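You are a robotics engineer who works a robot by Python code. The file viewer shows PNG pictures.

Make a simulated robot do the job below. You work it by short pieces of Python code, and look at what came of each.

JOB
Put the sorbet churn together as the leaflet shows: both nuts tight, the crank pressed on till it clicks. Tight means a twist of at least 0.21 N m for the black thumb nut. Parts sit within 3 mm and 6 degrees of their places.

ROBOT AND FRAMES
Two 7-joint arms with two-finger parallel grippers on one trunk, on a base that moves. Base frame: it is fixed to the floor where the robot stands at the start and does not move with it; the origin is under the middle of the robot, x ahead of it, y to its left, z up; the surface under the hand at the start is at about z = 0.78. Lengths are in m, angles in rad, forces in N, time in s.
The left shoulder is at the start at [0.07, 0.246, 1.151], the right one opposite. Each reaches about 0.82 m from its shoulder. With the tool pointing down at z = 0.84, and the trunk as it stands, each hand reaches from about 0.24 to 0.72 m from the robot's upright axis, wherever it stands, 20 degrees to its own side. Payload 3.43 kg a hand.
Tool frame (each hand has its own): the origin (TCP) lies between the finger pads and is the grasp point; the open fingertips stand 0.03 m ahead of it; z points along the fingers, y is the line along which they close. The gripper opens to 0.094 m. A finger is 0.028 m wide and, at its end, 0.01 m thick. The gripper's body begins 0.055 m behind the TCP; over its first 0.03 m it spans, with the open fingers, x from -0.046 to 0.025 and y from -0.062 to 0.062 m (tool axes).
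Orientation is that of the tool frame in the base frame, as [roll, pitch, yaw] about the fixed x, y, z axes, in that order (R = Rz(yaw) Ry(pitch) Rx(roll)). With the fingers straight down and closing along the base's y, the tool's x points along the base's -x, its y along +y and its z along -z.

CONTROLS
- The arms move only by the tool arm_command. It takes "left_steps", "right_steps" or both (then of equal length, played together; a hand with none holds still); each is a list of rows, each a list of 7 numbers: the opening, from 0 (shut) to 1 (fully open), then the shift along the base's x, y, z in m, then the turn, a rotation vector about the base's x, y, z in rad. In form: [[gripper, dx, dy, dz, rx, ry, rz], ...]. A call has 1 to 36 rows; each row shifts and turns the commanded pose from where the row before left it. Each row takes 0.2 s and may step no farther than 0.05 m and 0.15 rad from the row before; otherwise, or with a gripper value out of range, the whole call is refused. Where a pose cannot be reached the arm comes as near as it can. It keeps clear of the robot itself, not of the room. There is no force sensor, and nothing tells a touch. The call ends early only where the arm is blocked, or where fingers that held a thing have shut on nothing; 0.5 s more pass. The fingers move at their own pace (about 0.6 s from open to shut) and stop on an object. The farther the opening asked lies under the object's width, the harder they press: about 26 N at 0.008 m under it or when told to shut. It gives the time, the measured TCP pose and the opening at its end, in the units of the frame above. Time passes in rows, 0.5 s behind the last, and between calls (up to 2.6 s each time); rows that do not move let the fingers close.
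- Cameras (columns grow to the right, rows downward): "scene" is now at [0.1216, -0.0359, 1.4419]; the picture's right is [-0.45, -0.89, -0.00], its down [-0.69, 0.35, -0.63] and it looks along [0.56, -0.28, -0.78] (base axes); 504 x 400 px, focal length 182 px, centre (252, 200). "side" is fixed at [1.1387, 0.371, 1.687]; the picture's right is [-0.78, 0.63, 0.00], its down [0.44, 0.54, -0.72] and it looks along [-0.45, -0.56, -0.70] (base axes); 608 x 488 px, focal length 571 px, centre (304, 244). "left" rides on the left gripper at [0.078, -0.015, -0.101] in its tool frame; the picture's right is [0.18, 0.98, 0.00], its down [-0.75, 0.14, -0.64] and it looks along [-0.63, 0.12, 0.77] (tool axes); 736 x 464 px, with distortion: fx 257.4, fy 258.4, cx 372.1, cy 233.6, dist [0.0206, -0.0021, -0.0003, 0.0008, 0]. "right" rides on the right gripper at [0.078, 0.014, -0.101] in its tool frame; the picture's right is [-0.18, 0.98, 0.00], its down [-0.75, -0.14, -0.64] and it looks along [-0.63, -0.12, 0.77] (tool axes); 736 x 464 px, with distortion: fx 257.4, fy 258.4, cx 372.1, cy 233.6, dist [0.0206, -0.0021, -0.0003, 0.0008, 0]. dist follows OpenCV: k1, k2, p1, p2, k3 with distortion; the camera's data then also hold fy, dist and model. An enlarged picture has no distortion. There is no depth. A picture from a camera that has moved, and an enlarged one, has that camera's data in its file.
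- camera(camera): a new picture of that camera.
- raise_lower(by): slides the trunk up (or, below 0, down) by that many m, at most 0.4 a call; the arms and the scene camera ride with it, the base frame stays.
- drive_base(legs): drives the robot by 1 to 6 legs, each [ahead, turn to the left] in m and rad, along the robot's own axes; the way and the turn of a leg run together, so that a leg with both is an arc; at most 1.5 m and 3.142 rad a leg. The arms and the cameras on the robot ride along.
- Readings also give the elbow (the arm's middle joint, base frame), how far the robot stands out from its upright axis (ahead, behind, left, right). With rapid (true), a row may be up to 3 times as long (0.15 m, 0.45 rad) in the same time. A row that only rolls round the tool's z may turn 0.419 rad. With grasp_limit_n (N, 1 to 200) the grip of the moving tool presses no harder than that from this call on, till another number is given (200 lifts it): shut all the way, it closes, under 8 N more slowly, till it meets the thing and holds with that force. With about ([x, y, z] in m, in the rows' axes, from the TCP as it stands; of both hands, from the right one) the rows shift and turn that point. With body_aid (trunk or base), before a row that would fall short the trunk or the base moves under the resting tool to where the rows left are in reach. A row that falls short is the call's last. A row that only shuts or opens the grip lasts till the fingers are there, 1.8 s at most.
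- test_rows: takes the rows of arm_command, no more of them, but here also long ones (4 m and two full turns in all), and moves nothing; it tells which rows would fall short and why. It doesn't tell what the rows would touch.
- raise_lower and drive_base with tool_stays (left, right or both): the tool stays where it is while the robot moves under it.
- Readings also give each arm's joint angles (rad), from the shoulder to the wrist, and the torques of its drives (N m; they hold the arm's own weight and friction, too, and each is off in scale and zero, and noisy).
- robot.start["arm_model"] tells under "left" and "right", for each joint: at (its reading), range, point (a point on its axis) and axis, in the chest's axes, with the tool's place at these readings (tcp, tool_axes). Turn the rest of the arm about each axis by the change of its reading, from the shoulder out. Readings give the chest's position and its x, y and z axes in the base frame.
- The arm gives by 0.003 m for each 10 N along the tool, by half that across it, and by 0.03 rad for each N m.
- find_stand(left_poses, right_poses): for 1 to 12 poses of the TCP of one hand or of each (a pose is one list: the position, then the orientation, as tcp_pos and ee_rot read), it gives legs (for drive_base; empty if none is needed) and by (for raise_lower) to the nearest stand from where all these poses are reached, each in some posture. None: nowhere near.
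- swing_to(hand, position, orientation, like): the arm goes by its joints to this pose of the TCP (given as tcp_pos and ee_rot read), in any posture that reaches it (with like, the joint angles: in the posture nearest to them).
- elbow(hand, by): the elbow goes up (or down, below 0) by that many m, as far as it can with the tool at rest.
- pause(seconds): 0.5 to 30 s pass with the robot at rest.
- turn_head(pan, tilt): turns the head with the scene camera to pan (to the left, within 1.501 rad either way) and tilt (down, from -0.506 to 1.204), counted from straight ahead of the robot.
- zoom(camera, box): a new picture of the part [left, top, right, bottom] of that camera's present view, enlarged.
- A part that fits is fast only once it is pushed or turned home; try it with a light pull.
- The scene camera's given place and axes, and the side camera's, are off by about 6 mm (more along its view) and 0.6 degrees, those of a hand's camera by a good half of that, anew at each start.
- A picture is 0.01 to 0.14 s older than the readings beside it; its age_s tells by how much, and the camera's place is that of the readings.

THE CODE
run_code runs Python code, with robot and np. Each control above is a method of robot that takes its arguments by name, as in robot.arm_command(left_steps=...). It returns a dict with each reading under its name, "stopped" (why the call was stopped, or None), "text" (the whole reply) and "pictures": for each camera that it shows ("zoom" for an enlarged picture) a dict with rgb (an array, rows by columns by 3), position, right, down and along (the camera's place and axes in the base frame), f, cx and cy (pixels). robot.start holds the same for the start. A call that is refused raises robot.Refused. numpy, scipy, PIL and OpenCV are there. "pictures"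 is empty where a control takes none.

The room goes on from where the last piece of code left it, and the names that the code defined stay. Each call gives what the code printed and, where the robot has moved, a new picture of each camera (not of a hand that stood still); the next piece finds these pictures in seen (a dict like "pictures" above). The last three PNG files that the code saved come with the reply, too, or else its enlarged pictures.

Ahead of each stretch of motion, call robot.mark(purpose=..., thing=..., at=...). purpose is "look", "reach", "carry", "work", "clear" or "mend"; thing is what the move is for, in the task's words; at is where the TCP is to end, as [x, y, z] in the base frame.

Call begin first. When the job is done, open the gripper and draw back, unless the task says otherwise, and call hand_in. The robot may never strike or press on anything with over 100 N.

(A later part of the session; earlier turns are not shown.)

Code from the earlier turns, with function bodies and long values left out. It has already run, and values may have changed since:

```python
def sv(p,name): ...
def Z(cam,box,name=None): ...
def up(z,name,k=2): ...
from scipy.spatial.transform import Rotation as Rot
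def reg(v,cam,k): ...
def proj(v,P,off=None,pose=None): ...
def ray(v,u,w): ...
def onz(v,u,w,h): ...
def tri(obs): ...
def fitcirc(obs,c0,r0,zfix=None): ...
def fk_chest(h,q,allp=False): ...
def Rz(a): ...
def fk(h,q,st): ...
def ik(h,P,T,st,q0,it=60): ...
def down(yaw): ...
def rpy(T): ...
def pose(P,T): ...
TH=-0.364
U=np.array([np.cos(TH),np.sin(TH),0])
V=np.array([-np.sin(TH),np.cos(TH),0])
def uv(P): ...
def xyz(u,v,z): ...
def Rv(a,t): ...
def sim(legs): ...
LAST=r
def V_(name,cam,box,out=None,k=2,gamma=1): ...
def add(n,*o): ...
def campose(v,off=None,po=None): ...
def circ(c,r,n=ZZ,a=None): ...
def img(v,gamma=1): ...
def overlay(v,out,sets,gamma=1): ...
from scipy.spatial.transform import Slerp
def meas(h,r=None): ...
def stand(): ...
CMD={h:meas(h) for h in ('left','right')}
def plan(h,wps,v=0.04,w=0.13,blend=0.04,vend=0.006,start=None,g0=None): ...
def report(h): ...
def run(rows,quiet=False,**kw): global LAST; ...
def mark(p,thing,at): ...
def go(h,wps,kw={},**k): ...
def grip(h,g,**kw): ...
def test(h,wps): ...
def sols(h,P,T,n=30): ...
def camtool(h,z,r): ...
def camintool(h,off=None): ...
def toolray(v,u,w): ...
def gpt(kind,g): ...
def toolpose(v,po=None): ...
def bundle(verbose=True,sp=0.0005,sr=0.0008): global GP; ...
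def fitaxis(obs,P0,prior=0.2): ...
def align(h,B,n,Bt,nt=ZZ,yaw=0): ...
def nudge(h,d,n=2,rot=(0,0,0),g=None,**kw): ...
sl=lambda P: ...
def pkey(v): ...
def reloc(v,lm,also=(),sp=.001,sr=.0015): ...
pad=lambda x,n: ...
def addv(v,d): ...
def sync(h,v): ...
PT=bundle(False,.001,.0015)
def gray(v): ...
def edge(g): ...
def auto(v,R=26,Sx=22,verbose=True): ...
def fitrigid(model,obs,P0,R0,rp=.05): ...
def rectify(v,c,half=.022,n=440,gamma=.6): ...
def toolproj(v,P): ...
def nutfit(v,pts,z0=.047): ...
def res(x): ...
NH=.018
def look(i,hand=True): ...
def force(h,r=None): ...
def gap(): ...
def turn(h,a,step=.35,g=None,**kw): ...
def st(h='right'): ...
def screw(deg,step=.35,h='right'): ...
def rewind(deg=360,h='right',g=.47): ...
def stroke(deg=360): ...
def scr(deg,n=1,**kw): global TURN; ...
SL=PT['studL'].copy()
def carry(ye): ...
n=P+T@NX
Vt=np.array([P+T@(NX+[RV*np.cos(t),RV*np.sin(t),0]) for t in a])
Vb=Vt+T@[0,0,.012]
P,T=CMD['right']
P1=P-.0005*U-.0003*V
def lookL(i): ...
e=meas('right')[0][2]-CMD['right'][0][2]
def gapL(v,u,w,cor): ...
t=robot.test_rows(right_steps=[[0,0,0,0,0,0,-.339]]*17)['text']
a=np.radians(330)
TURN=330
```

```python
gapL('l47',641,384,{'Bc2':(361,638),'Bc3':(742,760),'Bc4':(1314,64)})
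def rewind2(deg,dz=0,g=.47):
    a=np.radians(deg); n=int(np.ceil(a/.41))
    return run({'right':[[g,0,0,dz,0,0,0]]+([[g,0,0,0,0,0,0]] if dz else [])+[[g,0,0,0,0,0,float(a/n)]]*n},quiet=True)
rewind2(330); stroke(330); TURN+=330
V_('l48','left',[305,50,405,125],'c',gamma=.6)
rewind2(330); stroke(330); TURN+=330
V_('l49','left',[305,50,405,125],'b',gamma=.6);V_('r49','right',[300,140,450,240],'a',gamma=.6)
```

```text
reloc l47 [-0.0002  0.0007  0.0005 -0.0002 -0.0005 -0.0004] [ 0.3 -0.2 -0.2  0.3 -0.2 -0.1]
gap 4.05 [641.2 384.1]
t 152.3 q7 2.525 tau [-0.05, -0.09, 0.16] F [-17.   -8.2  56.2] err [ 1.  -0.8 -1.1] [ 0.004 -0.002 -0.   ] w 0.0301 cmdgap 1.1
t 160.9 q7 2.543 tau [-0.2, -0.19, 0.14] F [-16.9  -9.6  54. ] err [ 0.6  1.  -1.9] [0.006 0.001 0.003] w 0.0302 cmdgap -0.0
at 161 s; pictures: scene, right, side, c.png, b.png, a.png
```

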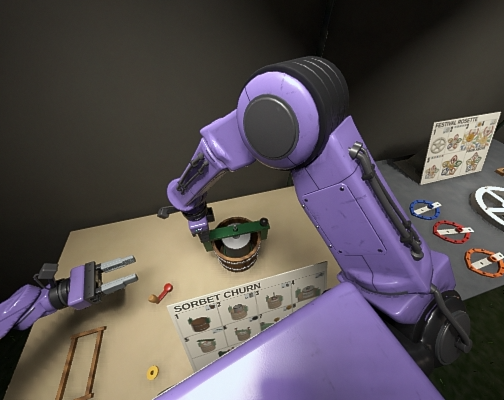

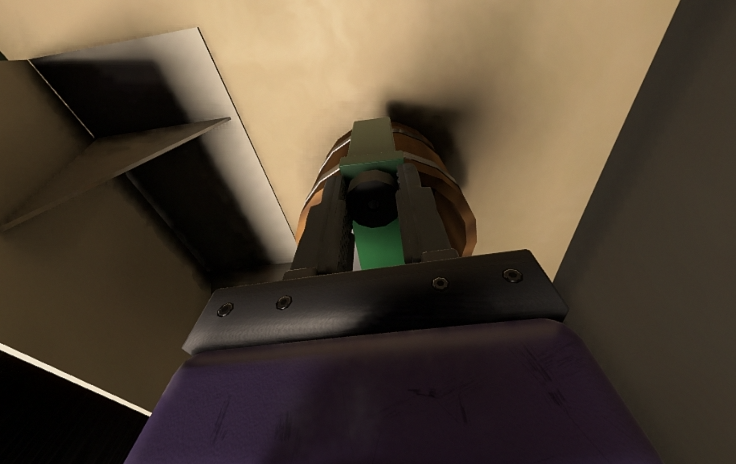

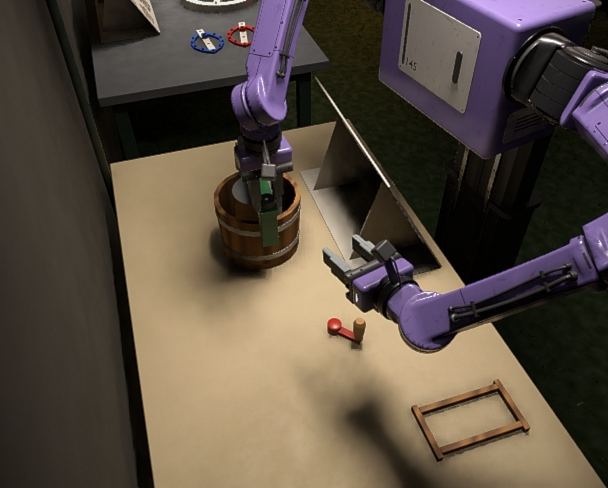

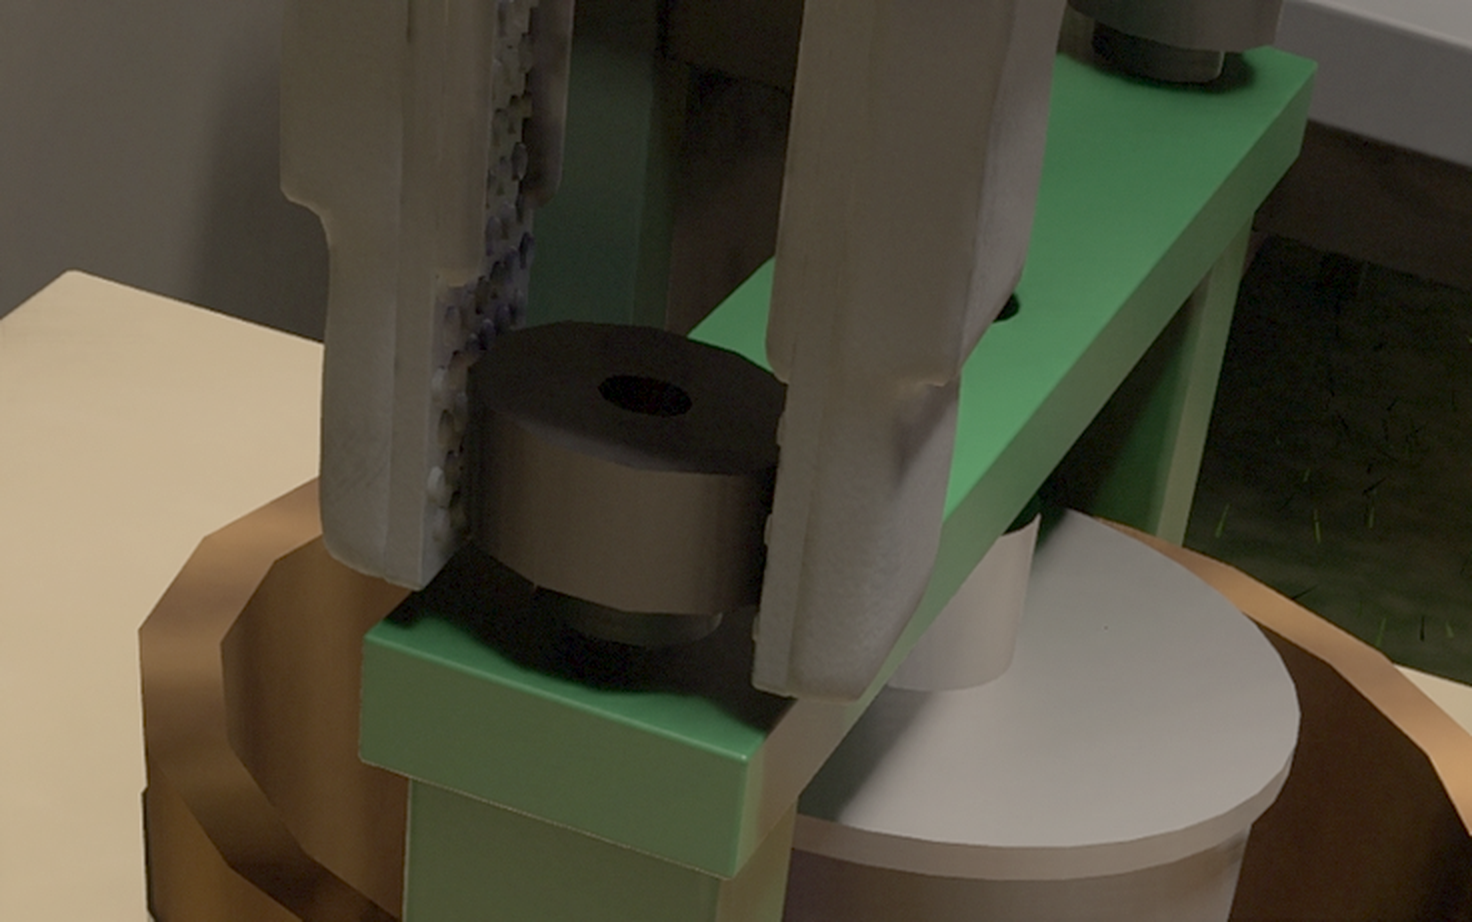

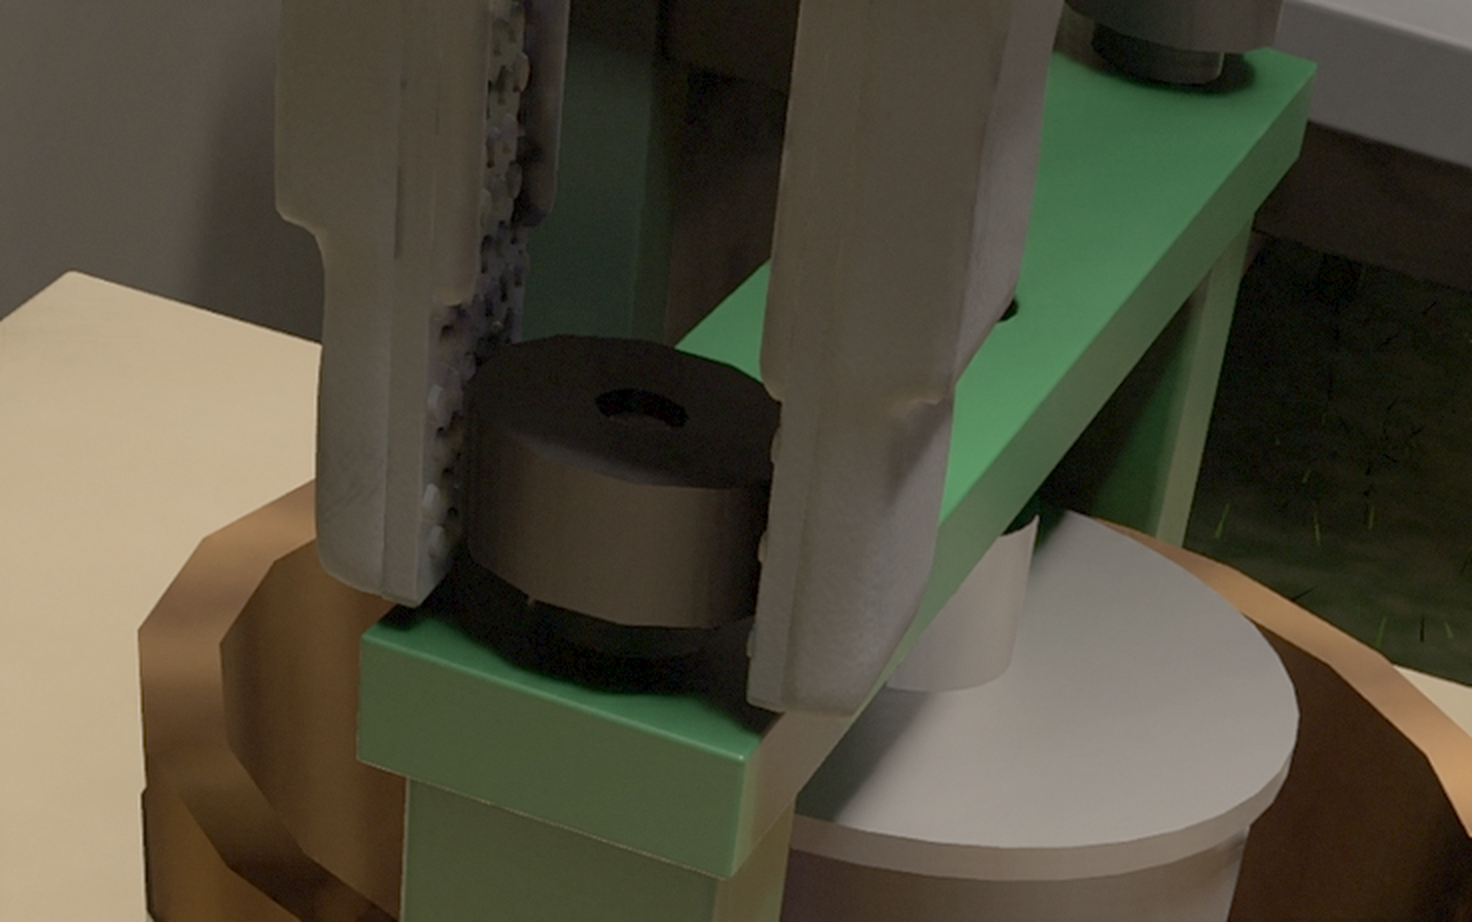

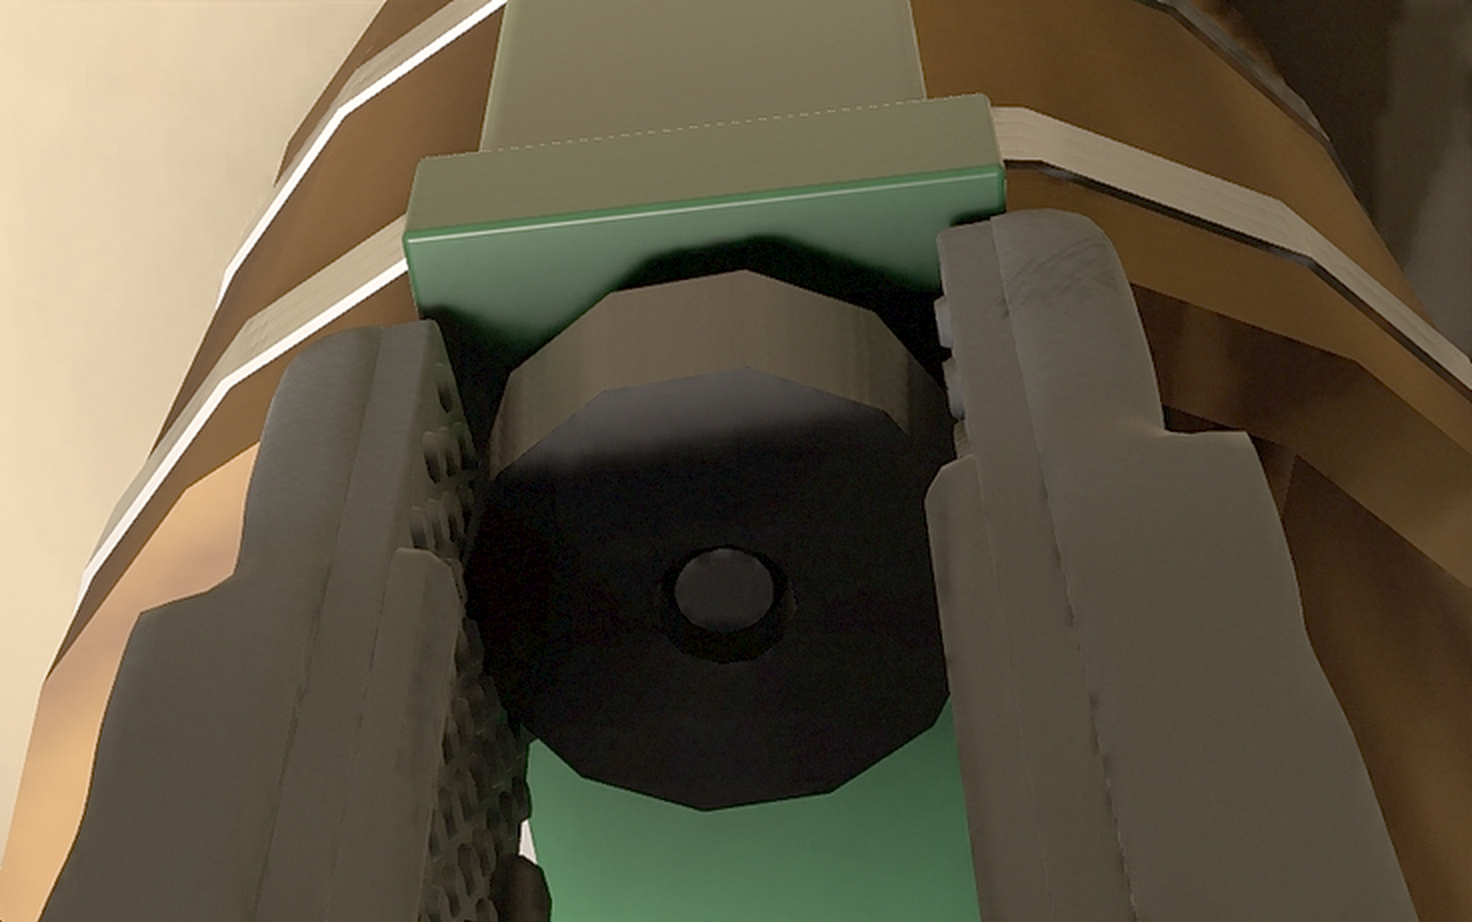

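```python
gapL('l49',641,410,{'Bc2':(363,637),'Bc3':(744,759),'Bc4':(1316,64)})
def rewind2(deg,dz=0,g=.47):
    a=np.radians(deg); n=int(np.ceil(a/.41))
    return run({'right':[[g,0,0,0,0,0,0]]+[[g,0,0,float(dz/n),0,0,float(a/n)]]*n},quiet=True)
rewind2(330,.0012); stroke(330); TURN+=330
V_('l50','left',[305,50,405,125],'c',gamma=.6)
if LAST['right_joint torques'][6]<.24:
    rewind2(210); stroke(105); TURN+=105
V_('l51','left',[305,50,405,125],'b',gamma=.6);V_('r51','right',[300,140,450,240],'a',gamma=.6)
```

```text
reloc l49 [ 0.0004 -0.      0.001  -0.0009 -0.0004 -0.    ] [ 0.6 -0.3 -0.4  0.2 -0.3  0.1]
gap 1.8 [640.9 410. ]
t 169.5 q7 2.555 tau [0.16, 0.1, 0.17] F [-17.5  -8.1  61. ] err [ 0.1  0.  -1.8] [ 0.006 -0.    -0.002] w 0.0304 cmdgap 0.0
t 174.8 q7 1.237 tau [0.1, -0.23, 0.15] F [-17.2 -18.1  57.6] err [ 0.2  1.  -3.2] [0.001 0.001 0.003] w 0.0302 cmdgap -0.4
at 175 s; pictures: scene, right, side, c.png, b.png, a.png
```

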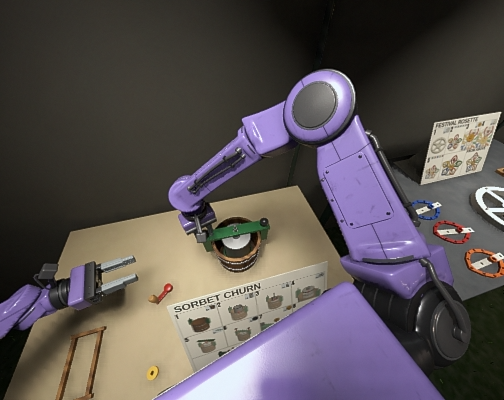

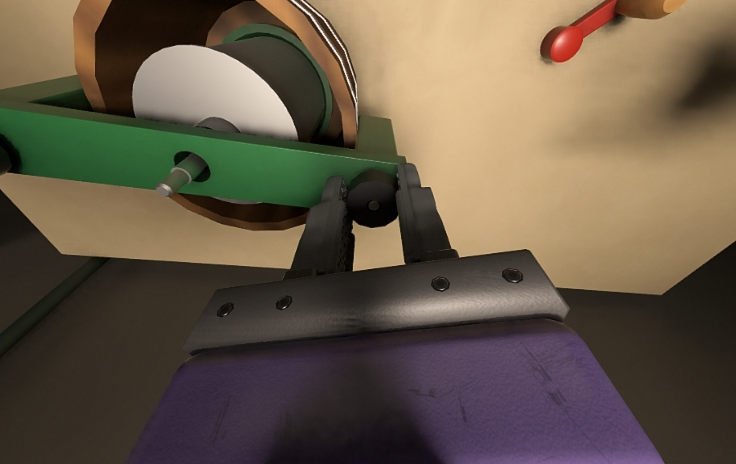

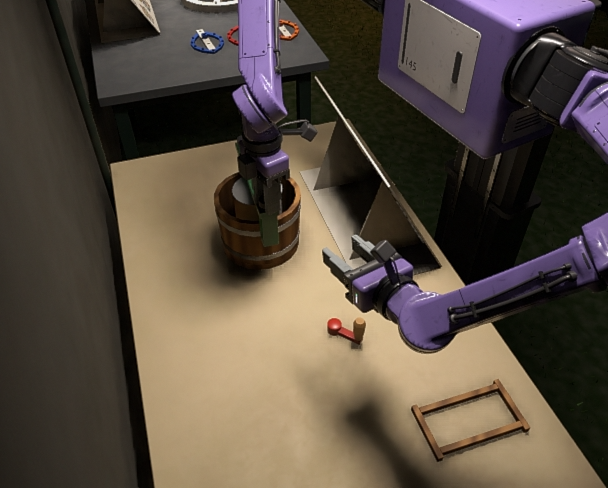

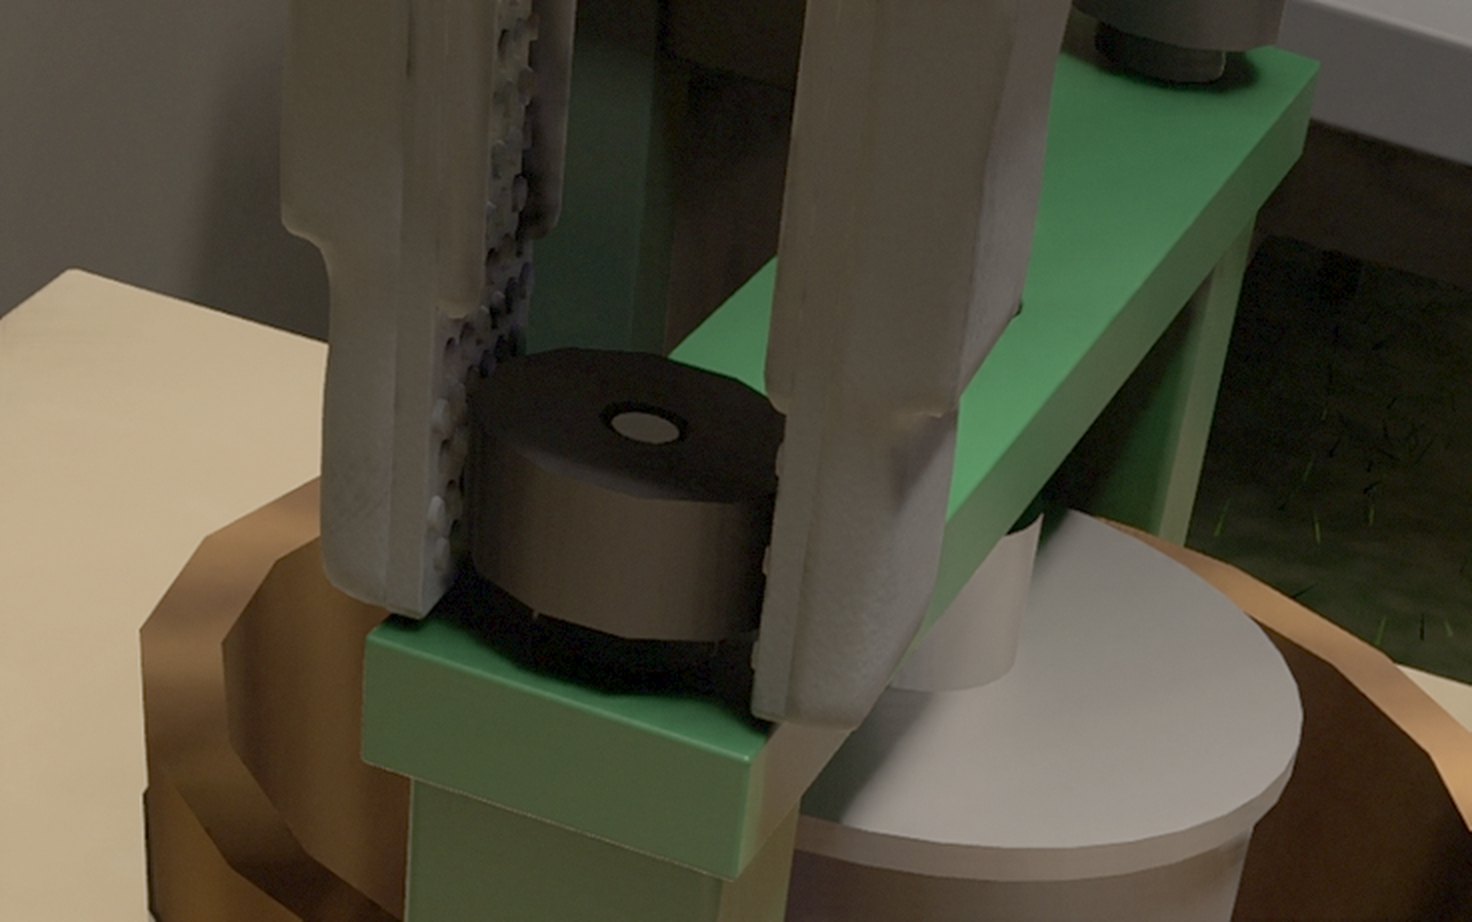

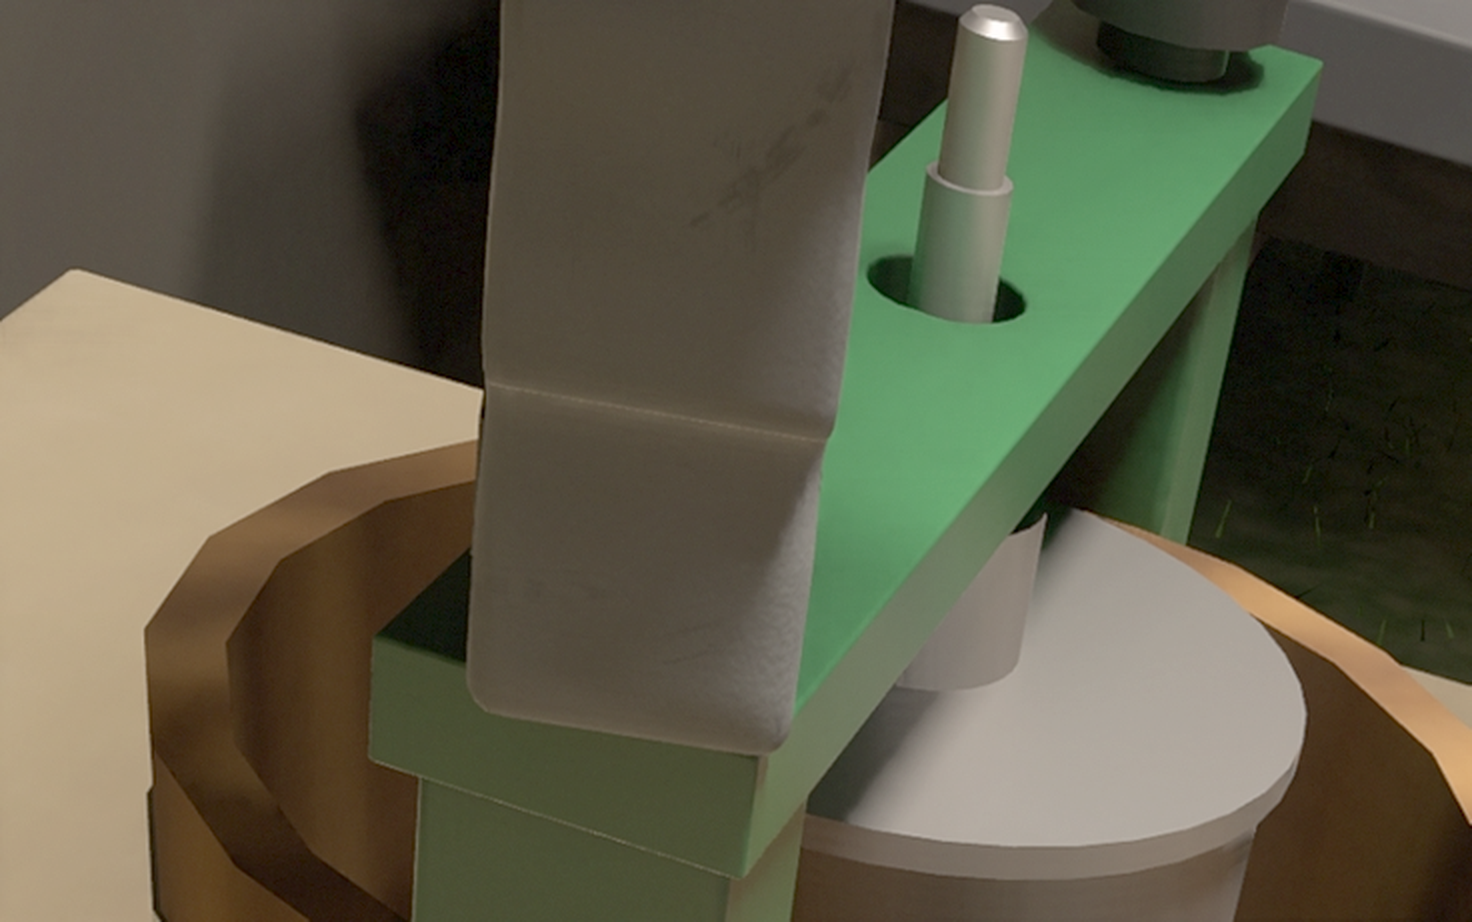

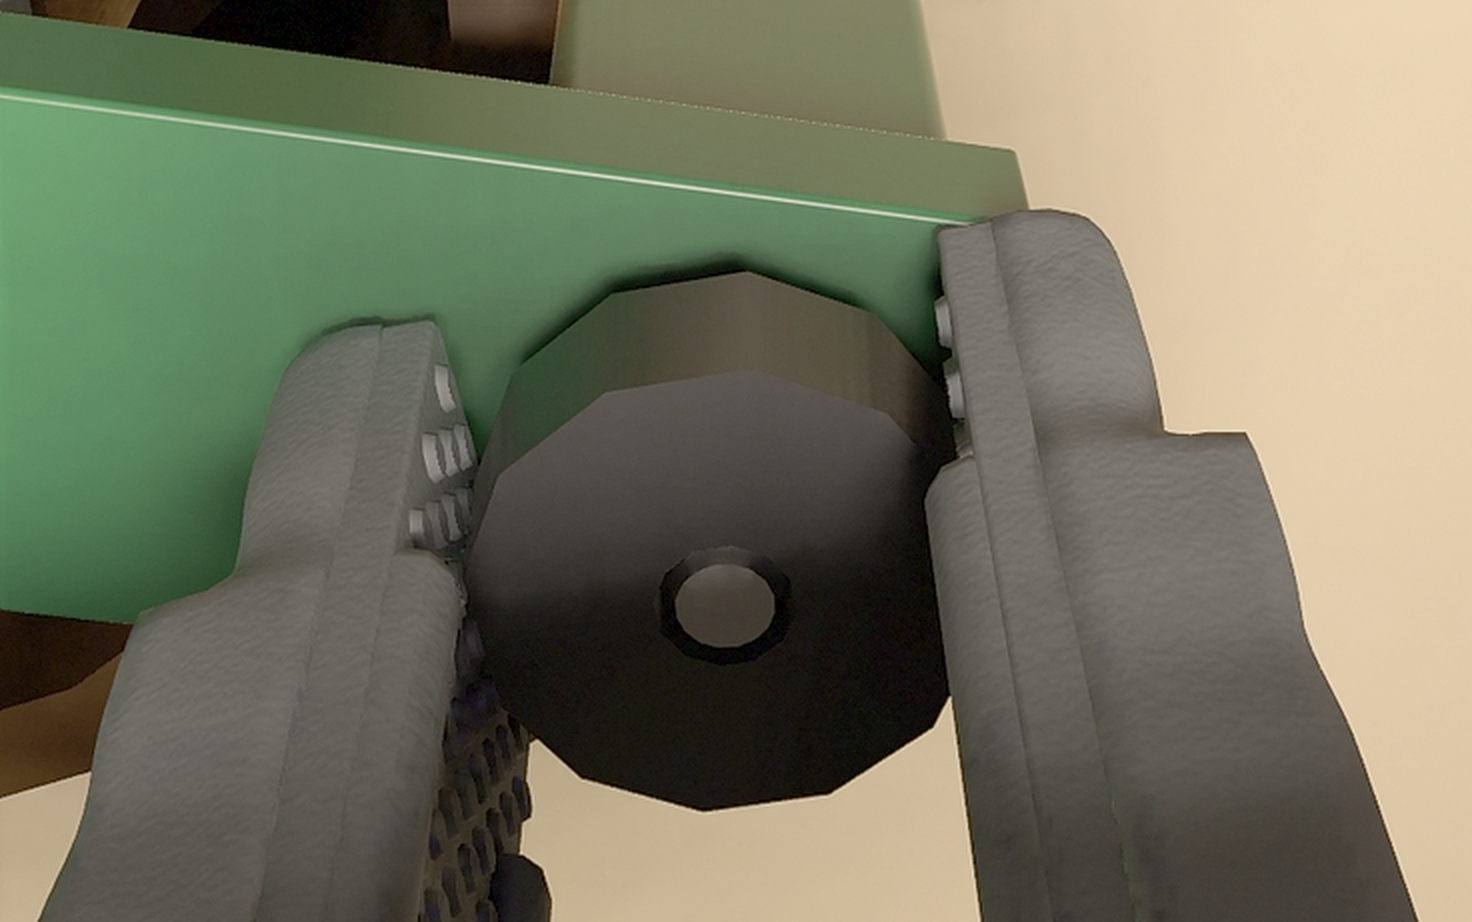

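```python
t7=.15
for i in range(6):
    d=20 if t7<.26 else float(np.clip((.56-t7)/.014,5,20))
    t7=scr(round(d),3)
    if t7>.49: break
V_('l52','left',[305,50,405,125],'b',gamma=.6);V_('r52','right',[300,140,450,240],'a',gamma=.6)
```

```text
1445 t 175.7 q7 1.499 tau [0.3, -0.16, 0.24] F [-17.3 -16.5  57.5] err [ 0.2  1.  -3.3] [-0.    -0.001  0.011] w 0.0302 cmdgap -0.4
1465 t 176.7 q7 1.756 tau [0.56, 0.44, 0.51] F [-15.3 -14.3  58.7] err [ 0.1  1.1 -3.3] [0.002 0.001 0.017] w 0.0302 cmdgap -0.4
at 177 s; pictures: scene, right, side, b.png, a.png
```

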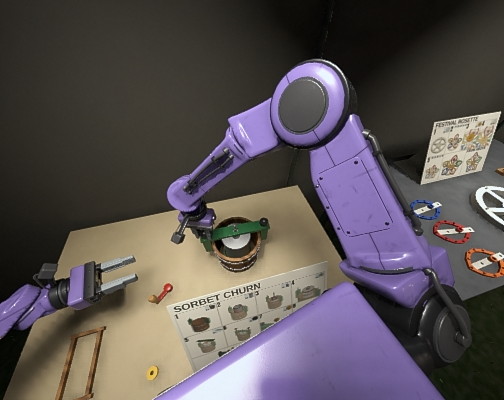

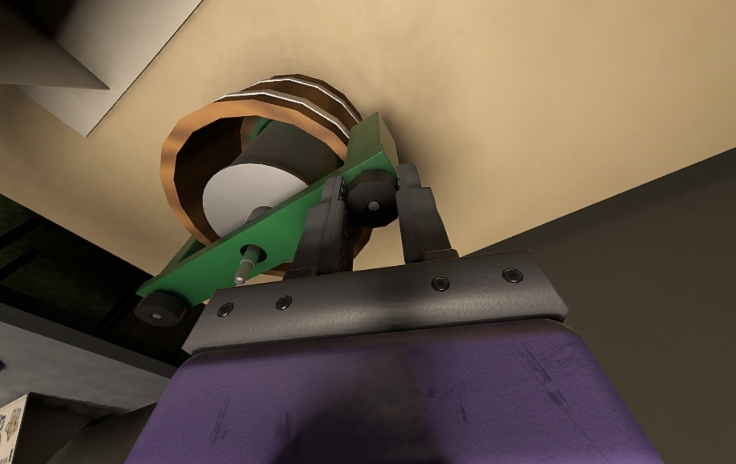

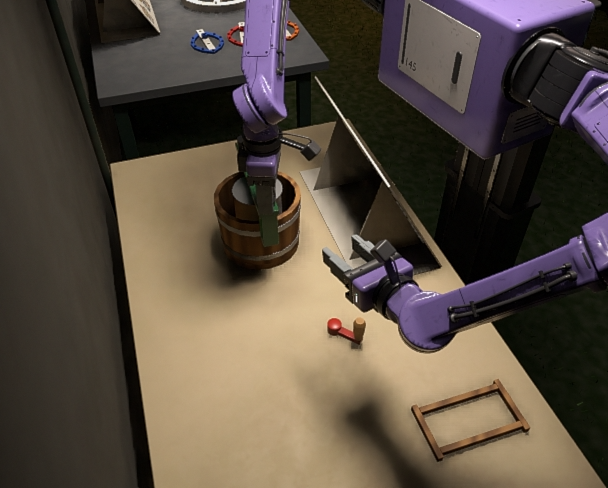

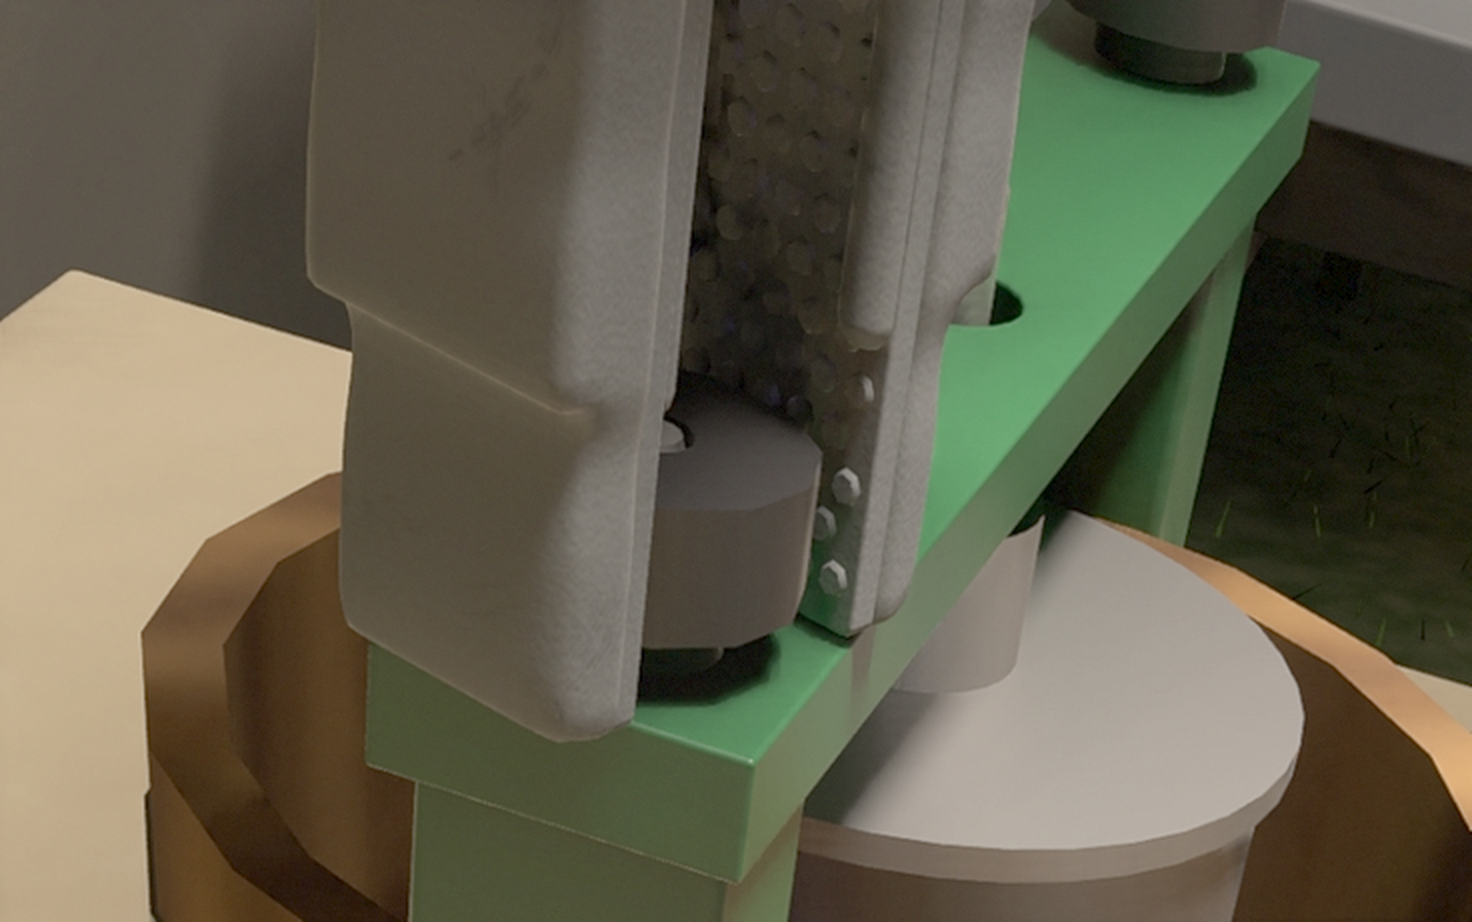

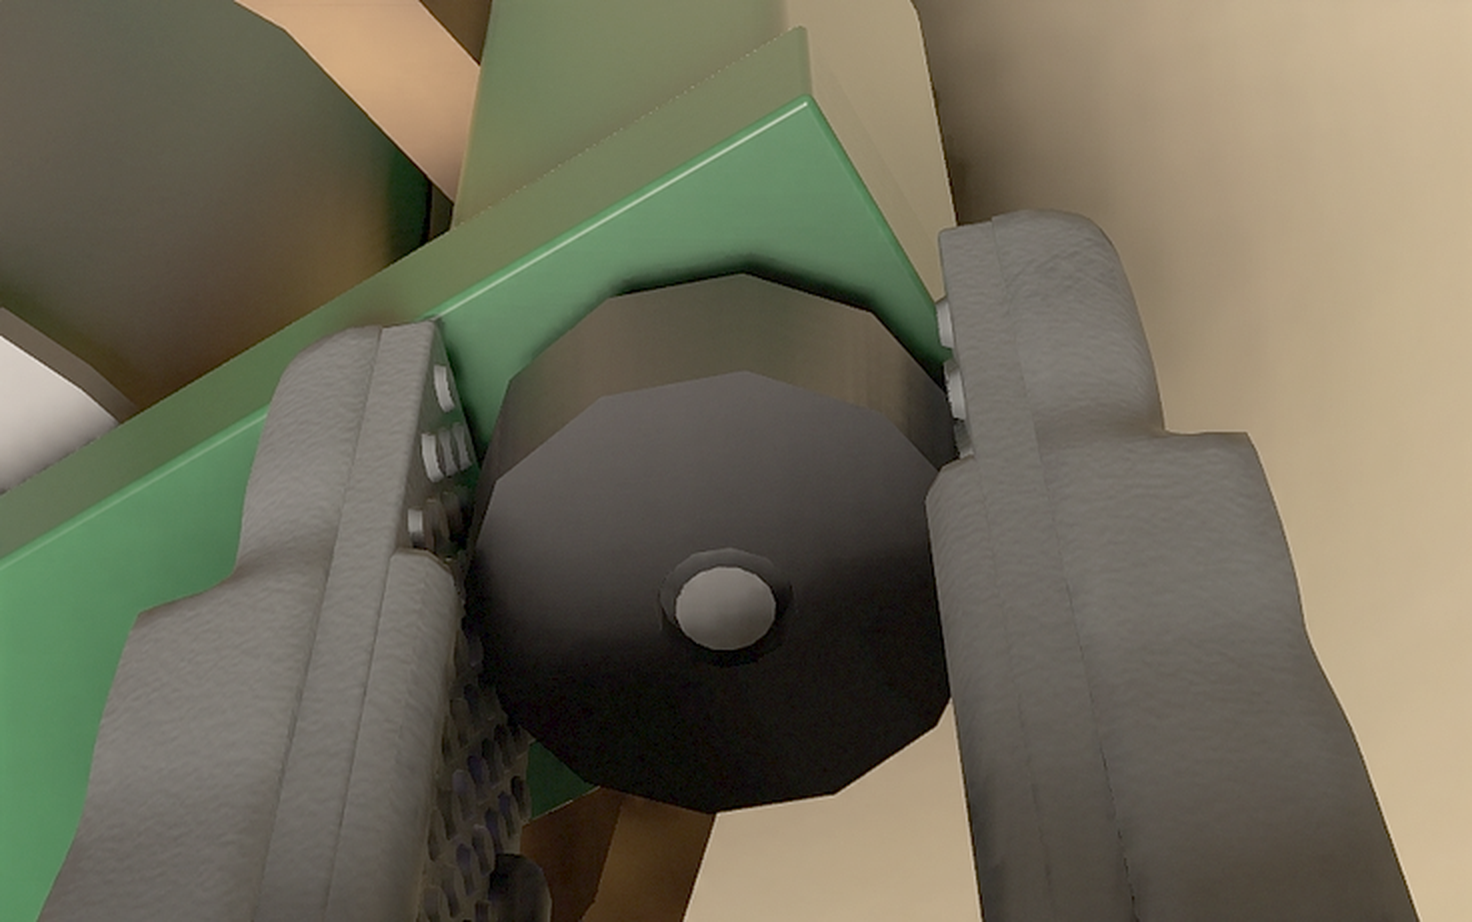

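```python
P0,T0=CMD['right']; Tr=Rz(TH+1.45)@Rv([0,1,0],-1.38)@down(np.pi)
def mid(Ta,Tb,s): return Slerp([0,1],Rot.from_matrix([Ta,Tb]))(s).as_matrix()
wR=[(P0+[0,0,.055],mid(T0,Tr,.03),.5),(xyz(.74,-.30,1.085),mid(T0,Tr,.62),None),(xyz(.72,-.44,1.025),Tr,None)]
rowsR,poses=plan('right',wR,w=.145,g0=.5); print(len(rowsR),robot.test_rows(right_steps=rowsR)['text'])
V_('lf','scene',[160,255,335,375],'a',3)
V_('sb','scene',[135,358,171,388],'b',2)
V_('lb','left',[0,0,736,464],'c',2)
```

```text
17 every row is in reach
at 177 s; pictures: scene, side, a.png, b.png, c.png
```

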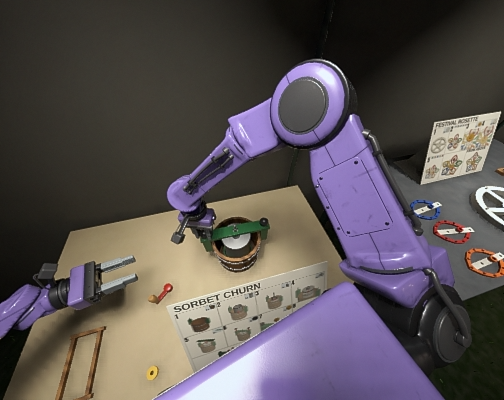

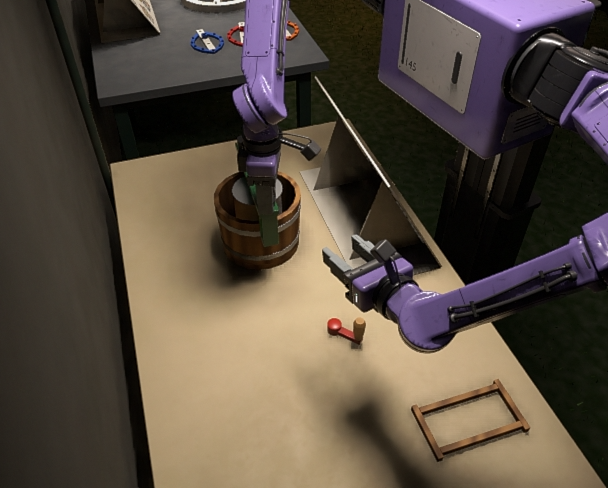

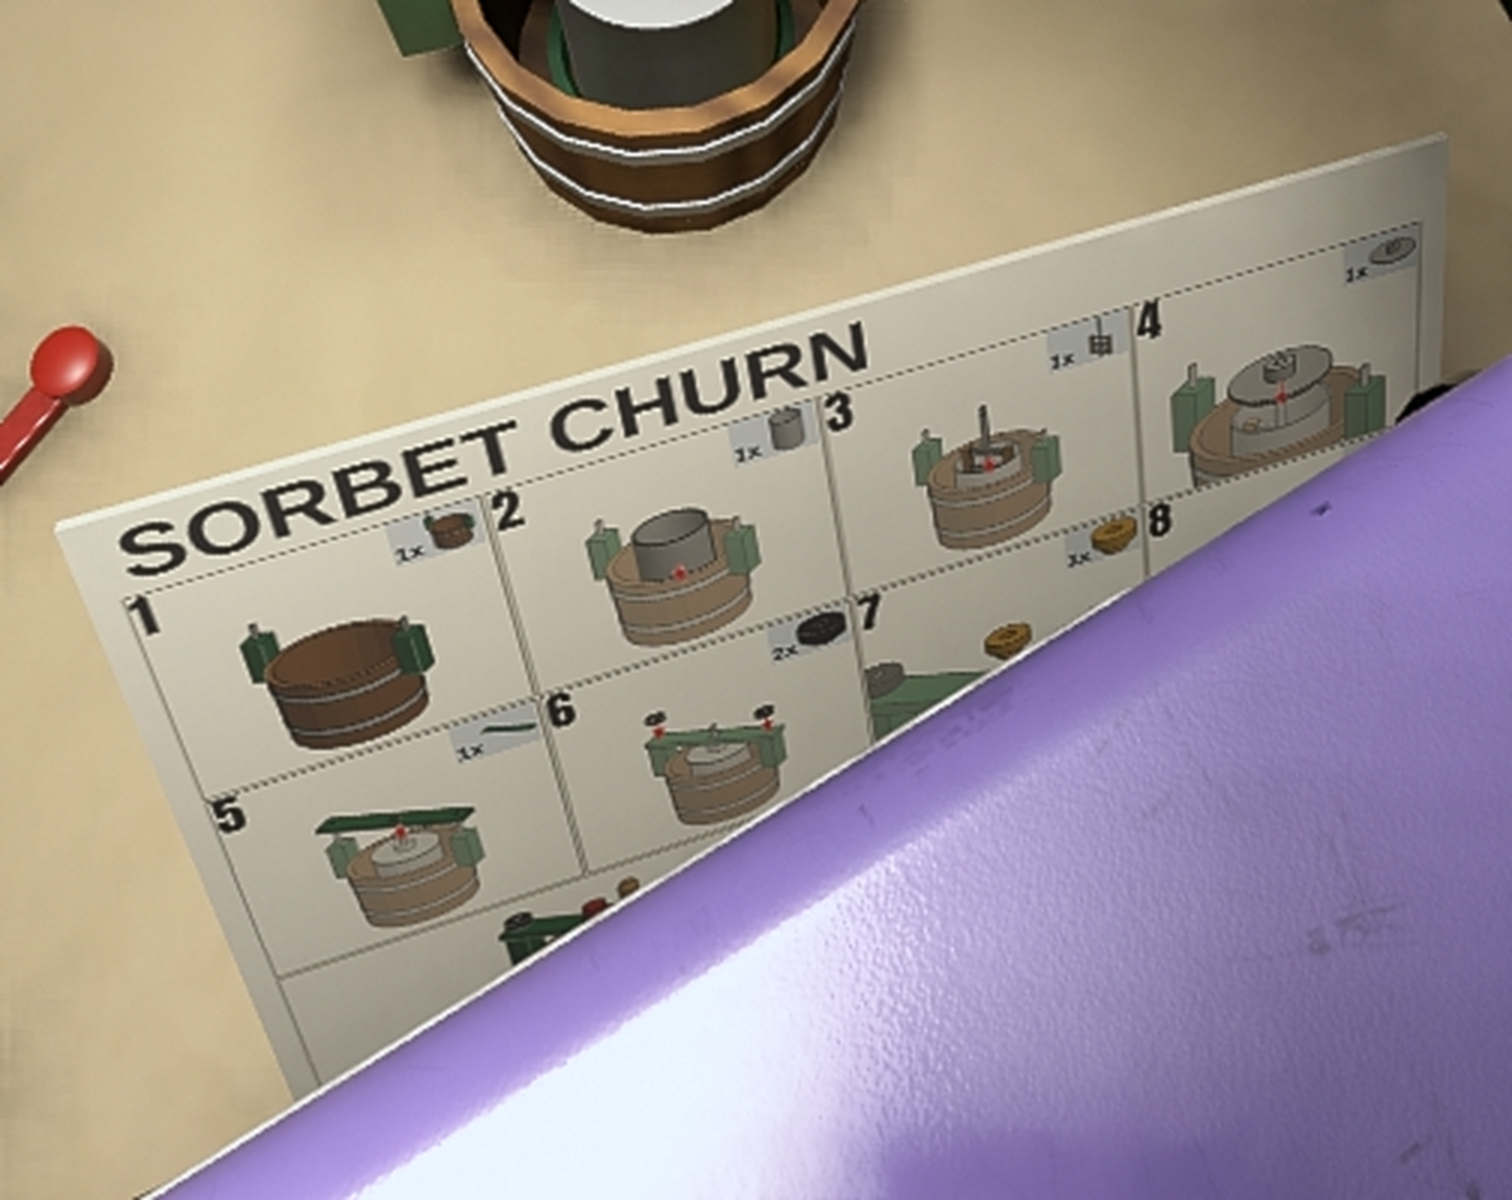

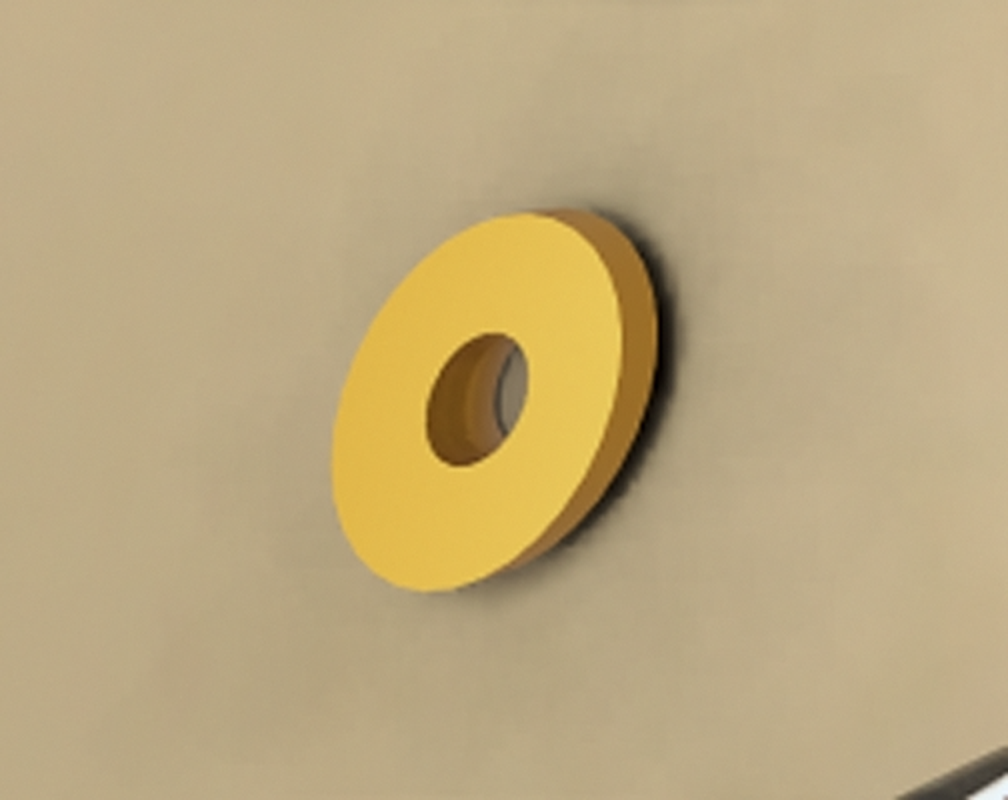

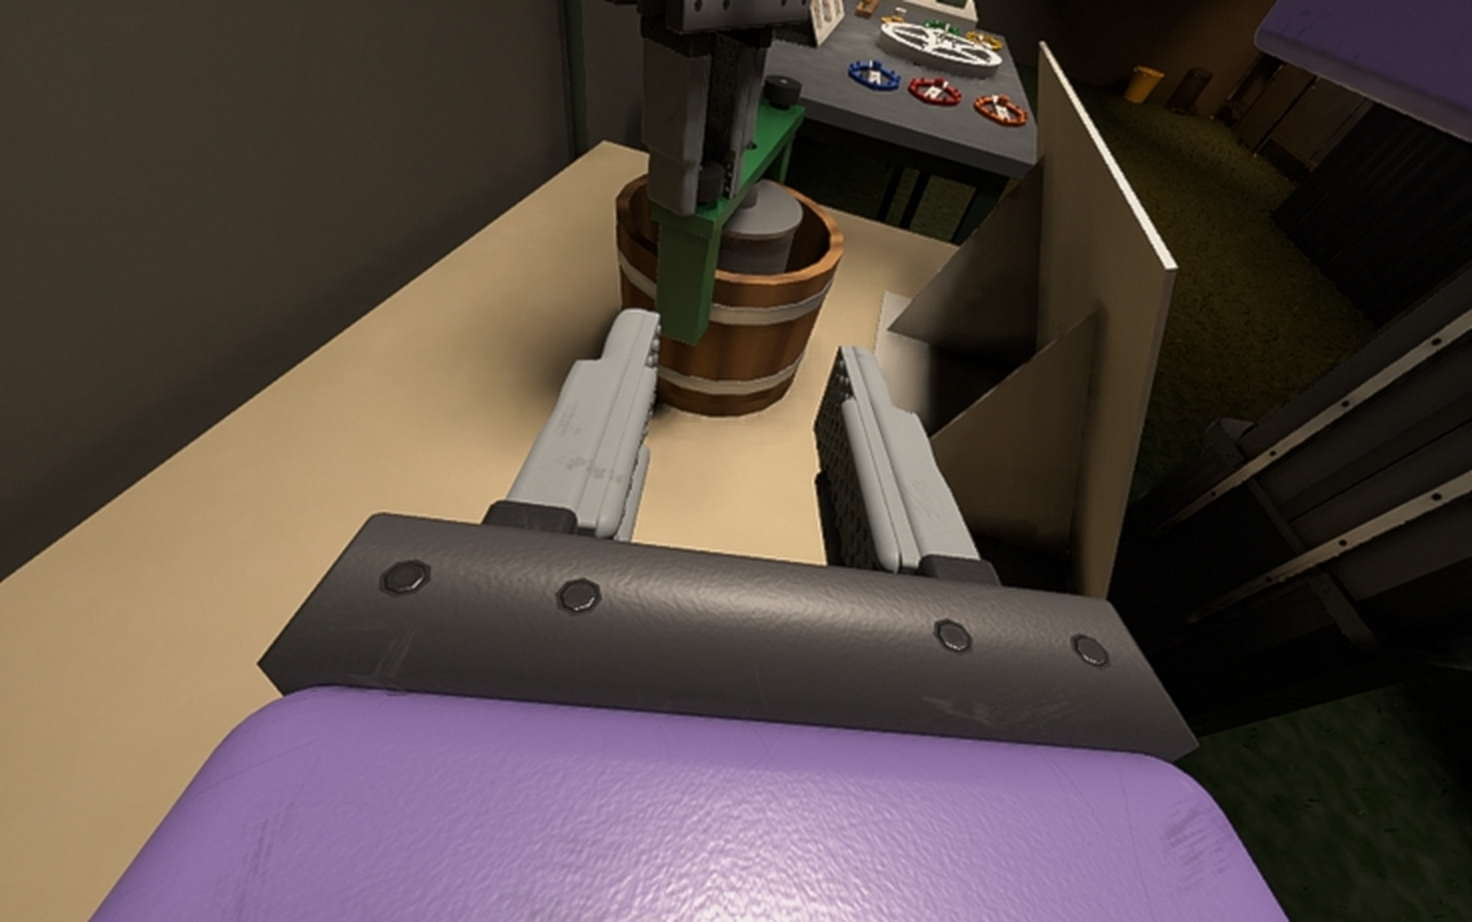

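```python
mark('clear','second thumb nut',wR[-1][0])
run({'right':[[.5,0,0,0,0,0,0]]+rowsR})
V_('r53','right',[290,15,470,135],'a',gamma=.7)
V_('l53','left',[315,35,445,120],'b',gamma=.7)
V_('s53','scene',[192,200,282,275],'c',2.5,gamma=.7)
for v in ['r53','l53','s53']: print(v,[(k,proj(v,PT[k]).round(0).tolist()) for k in ['studL','studR','sh','BM','Bc1','Bc2','Bc3','Bc4']])
```

```text
right t 181.2 stop None P [ 0.5168 -0.6674  1.0197] err mm [ 0.6  0.1 -5.3] rot err [ 0.003 -0.005  0.006] w 0.0472 
   q [2.707, 1.112, -0.648, 1.74, 1.044, -1.642, 0.99] tau [10.16, -15.24, 2.65, -2.17, 0.48, -0.46, 0.13] elbow uv [ 0.526 -0.596  1.344] chest 1.252
r53 [('studL', [562.0, 263.0]), ('studR', [693.0, 748.0]), ('sh', [597.0, 392.0]), ('BM', [636.0, 575.0]), ('Bc1', [868.0, 915.0]), ('Bc2', [664.0, 317.0]), ('Bc3', [490.0, 361.0]), ('Bc4', [592.0, 979.0])]
l53 [('studL', [398.0, 553.0]), ('studR', [874.0, 87.0]), ('sh', [702.0, 188.0]), ('BM', [658.0, 432.0]), ('Bc1', [768.0, 163.0]), ('Bc2', [153.0, 738.0]), ('Bc3', [490.0, 846.0]), ('Bc4', [990.0, 231.0])]
s53 [('studL', [192.0, 448.0]), ('studR', [989.0, 286.0]), ('sh', [599.0, 348.0]), ('BM', [609.0, 400.0]), ('Bc1', [1032.0, 255.0]), ('Bc2', [136.0, 431.0]), ('Bc3', [144.0, 560.0]), ('Bc4', [1071.0, 370.0])]
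at 181 s; pictures: scene, right, side, a.png, b.png, c.png
```

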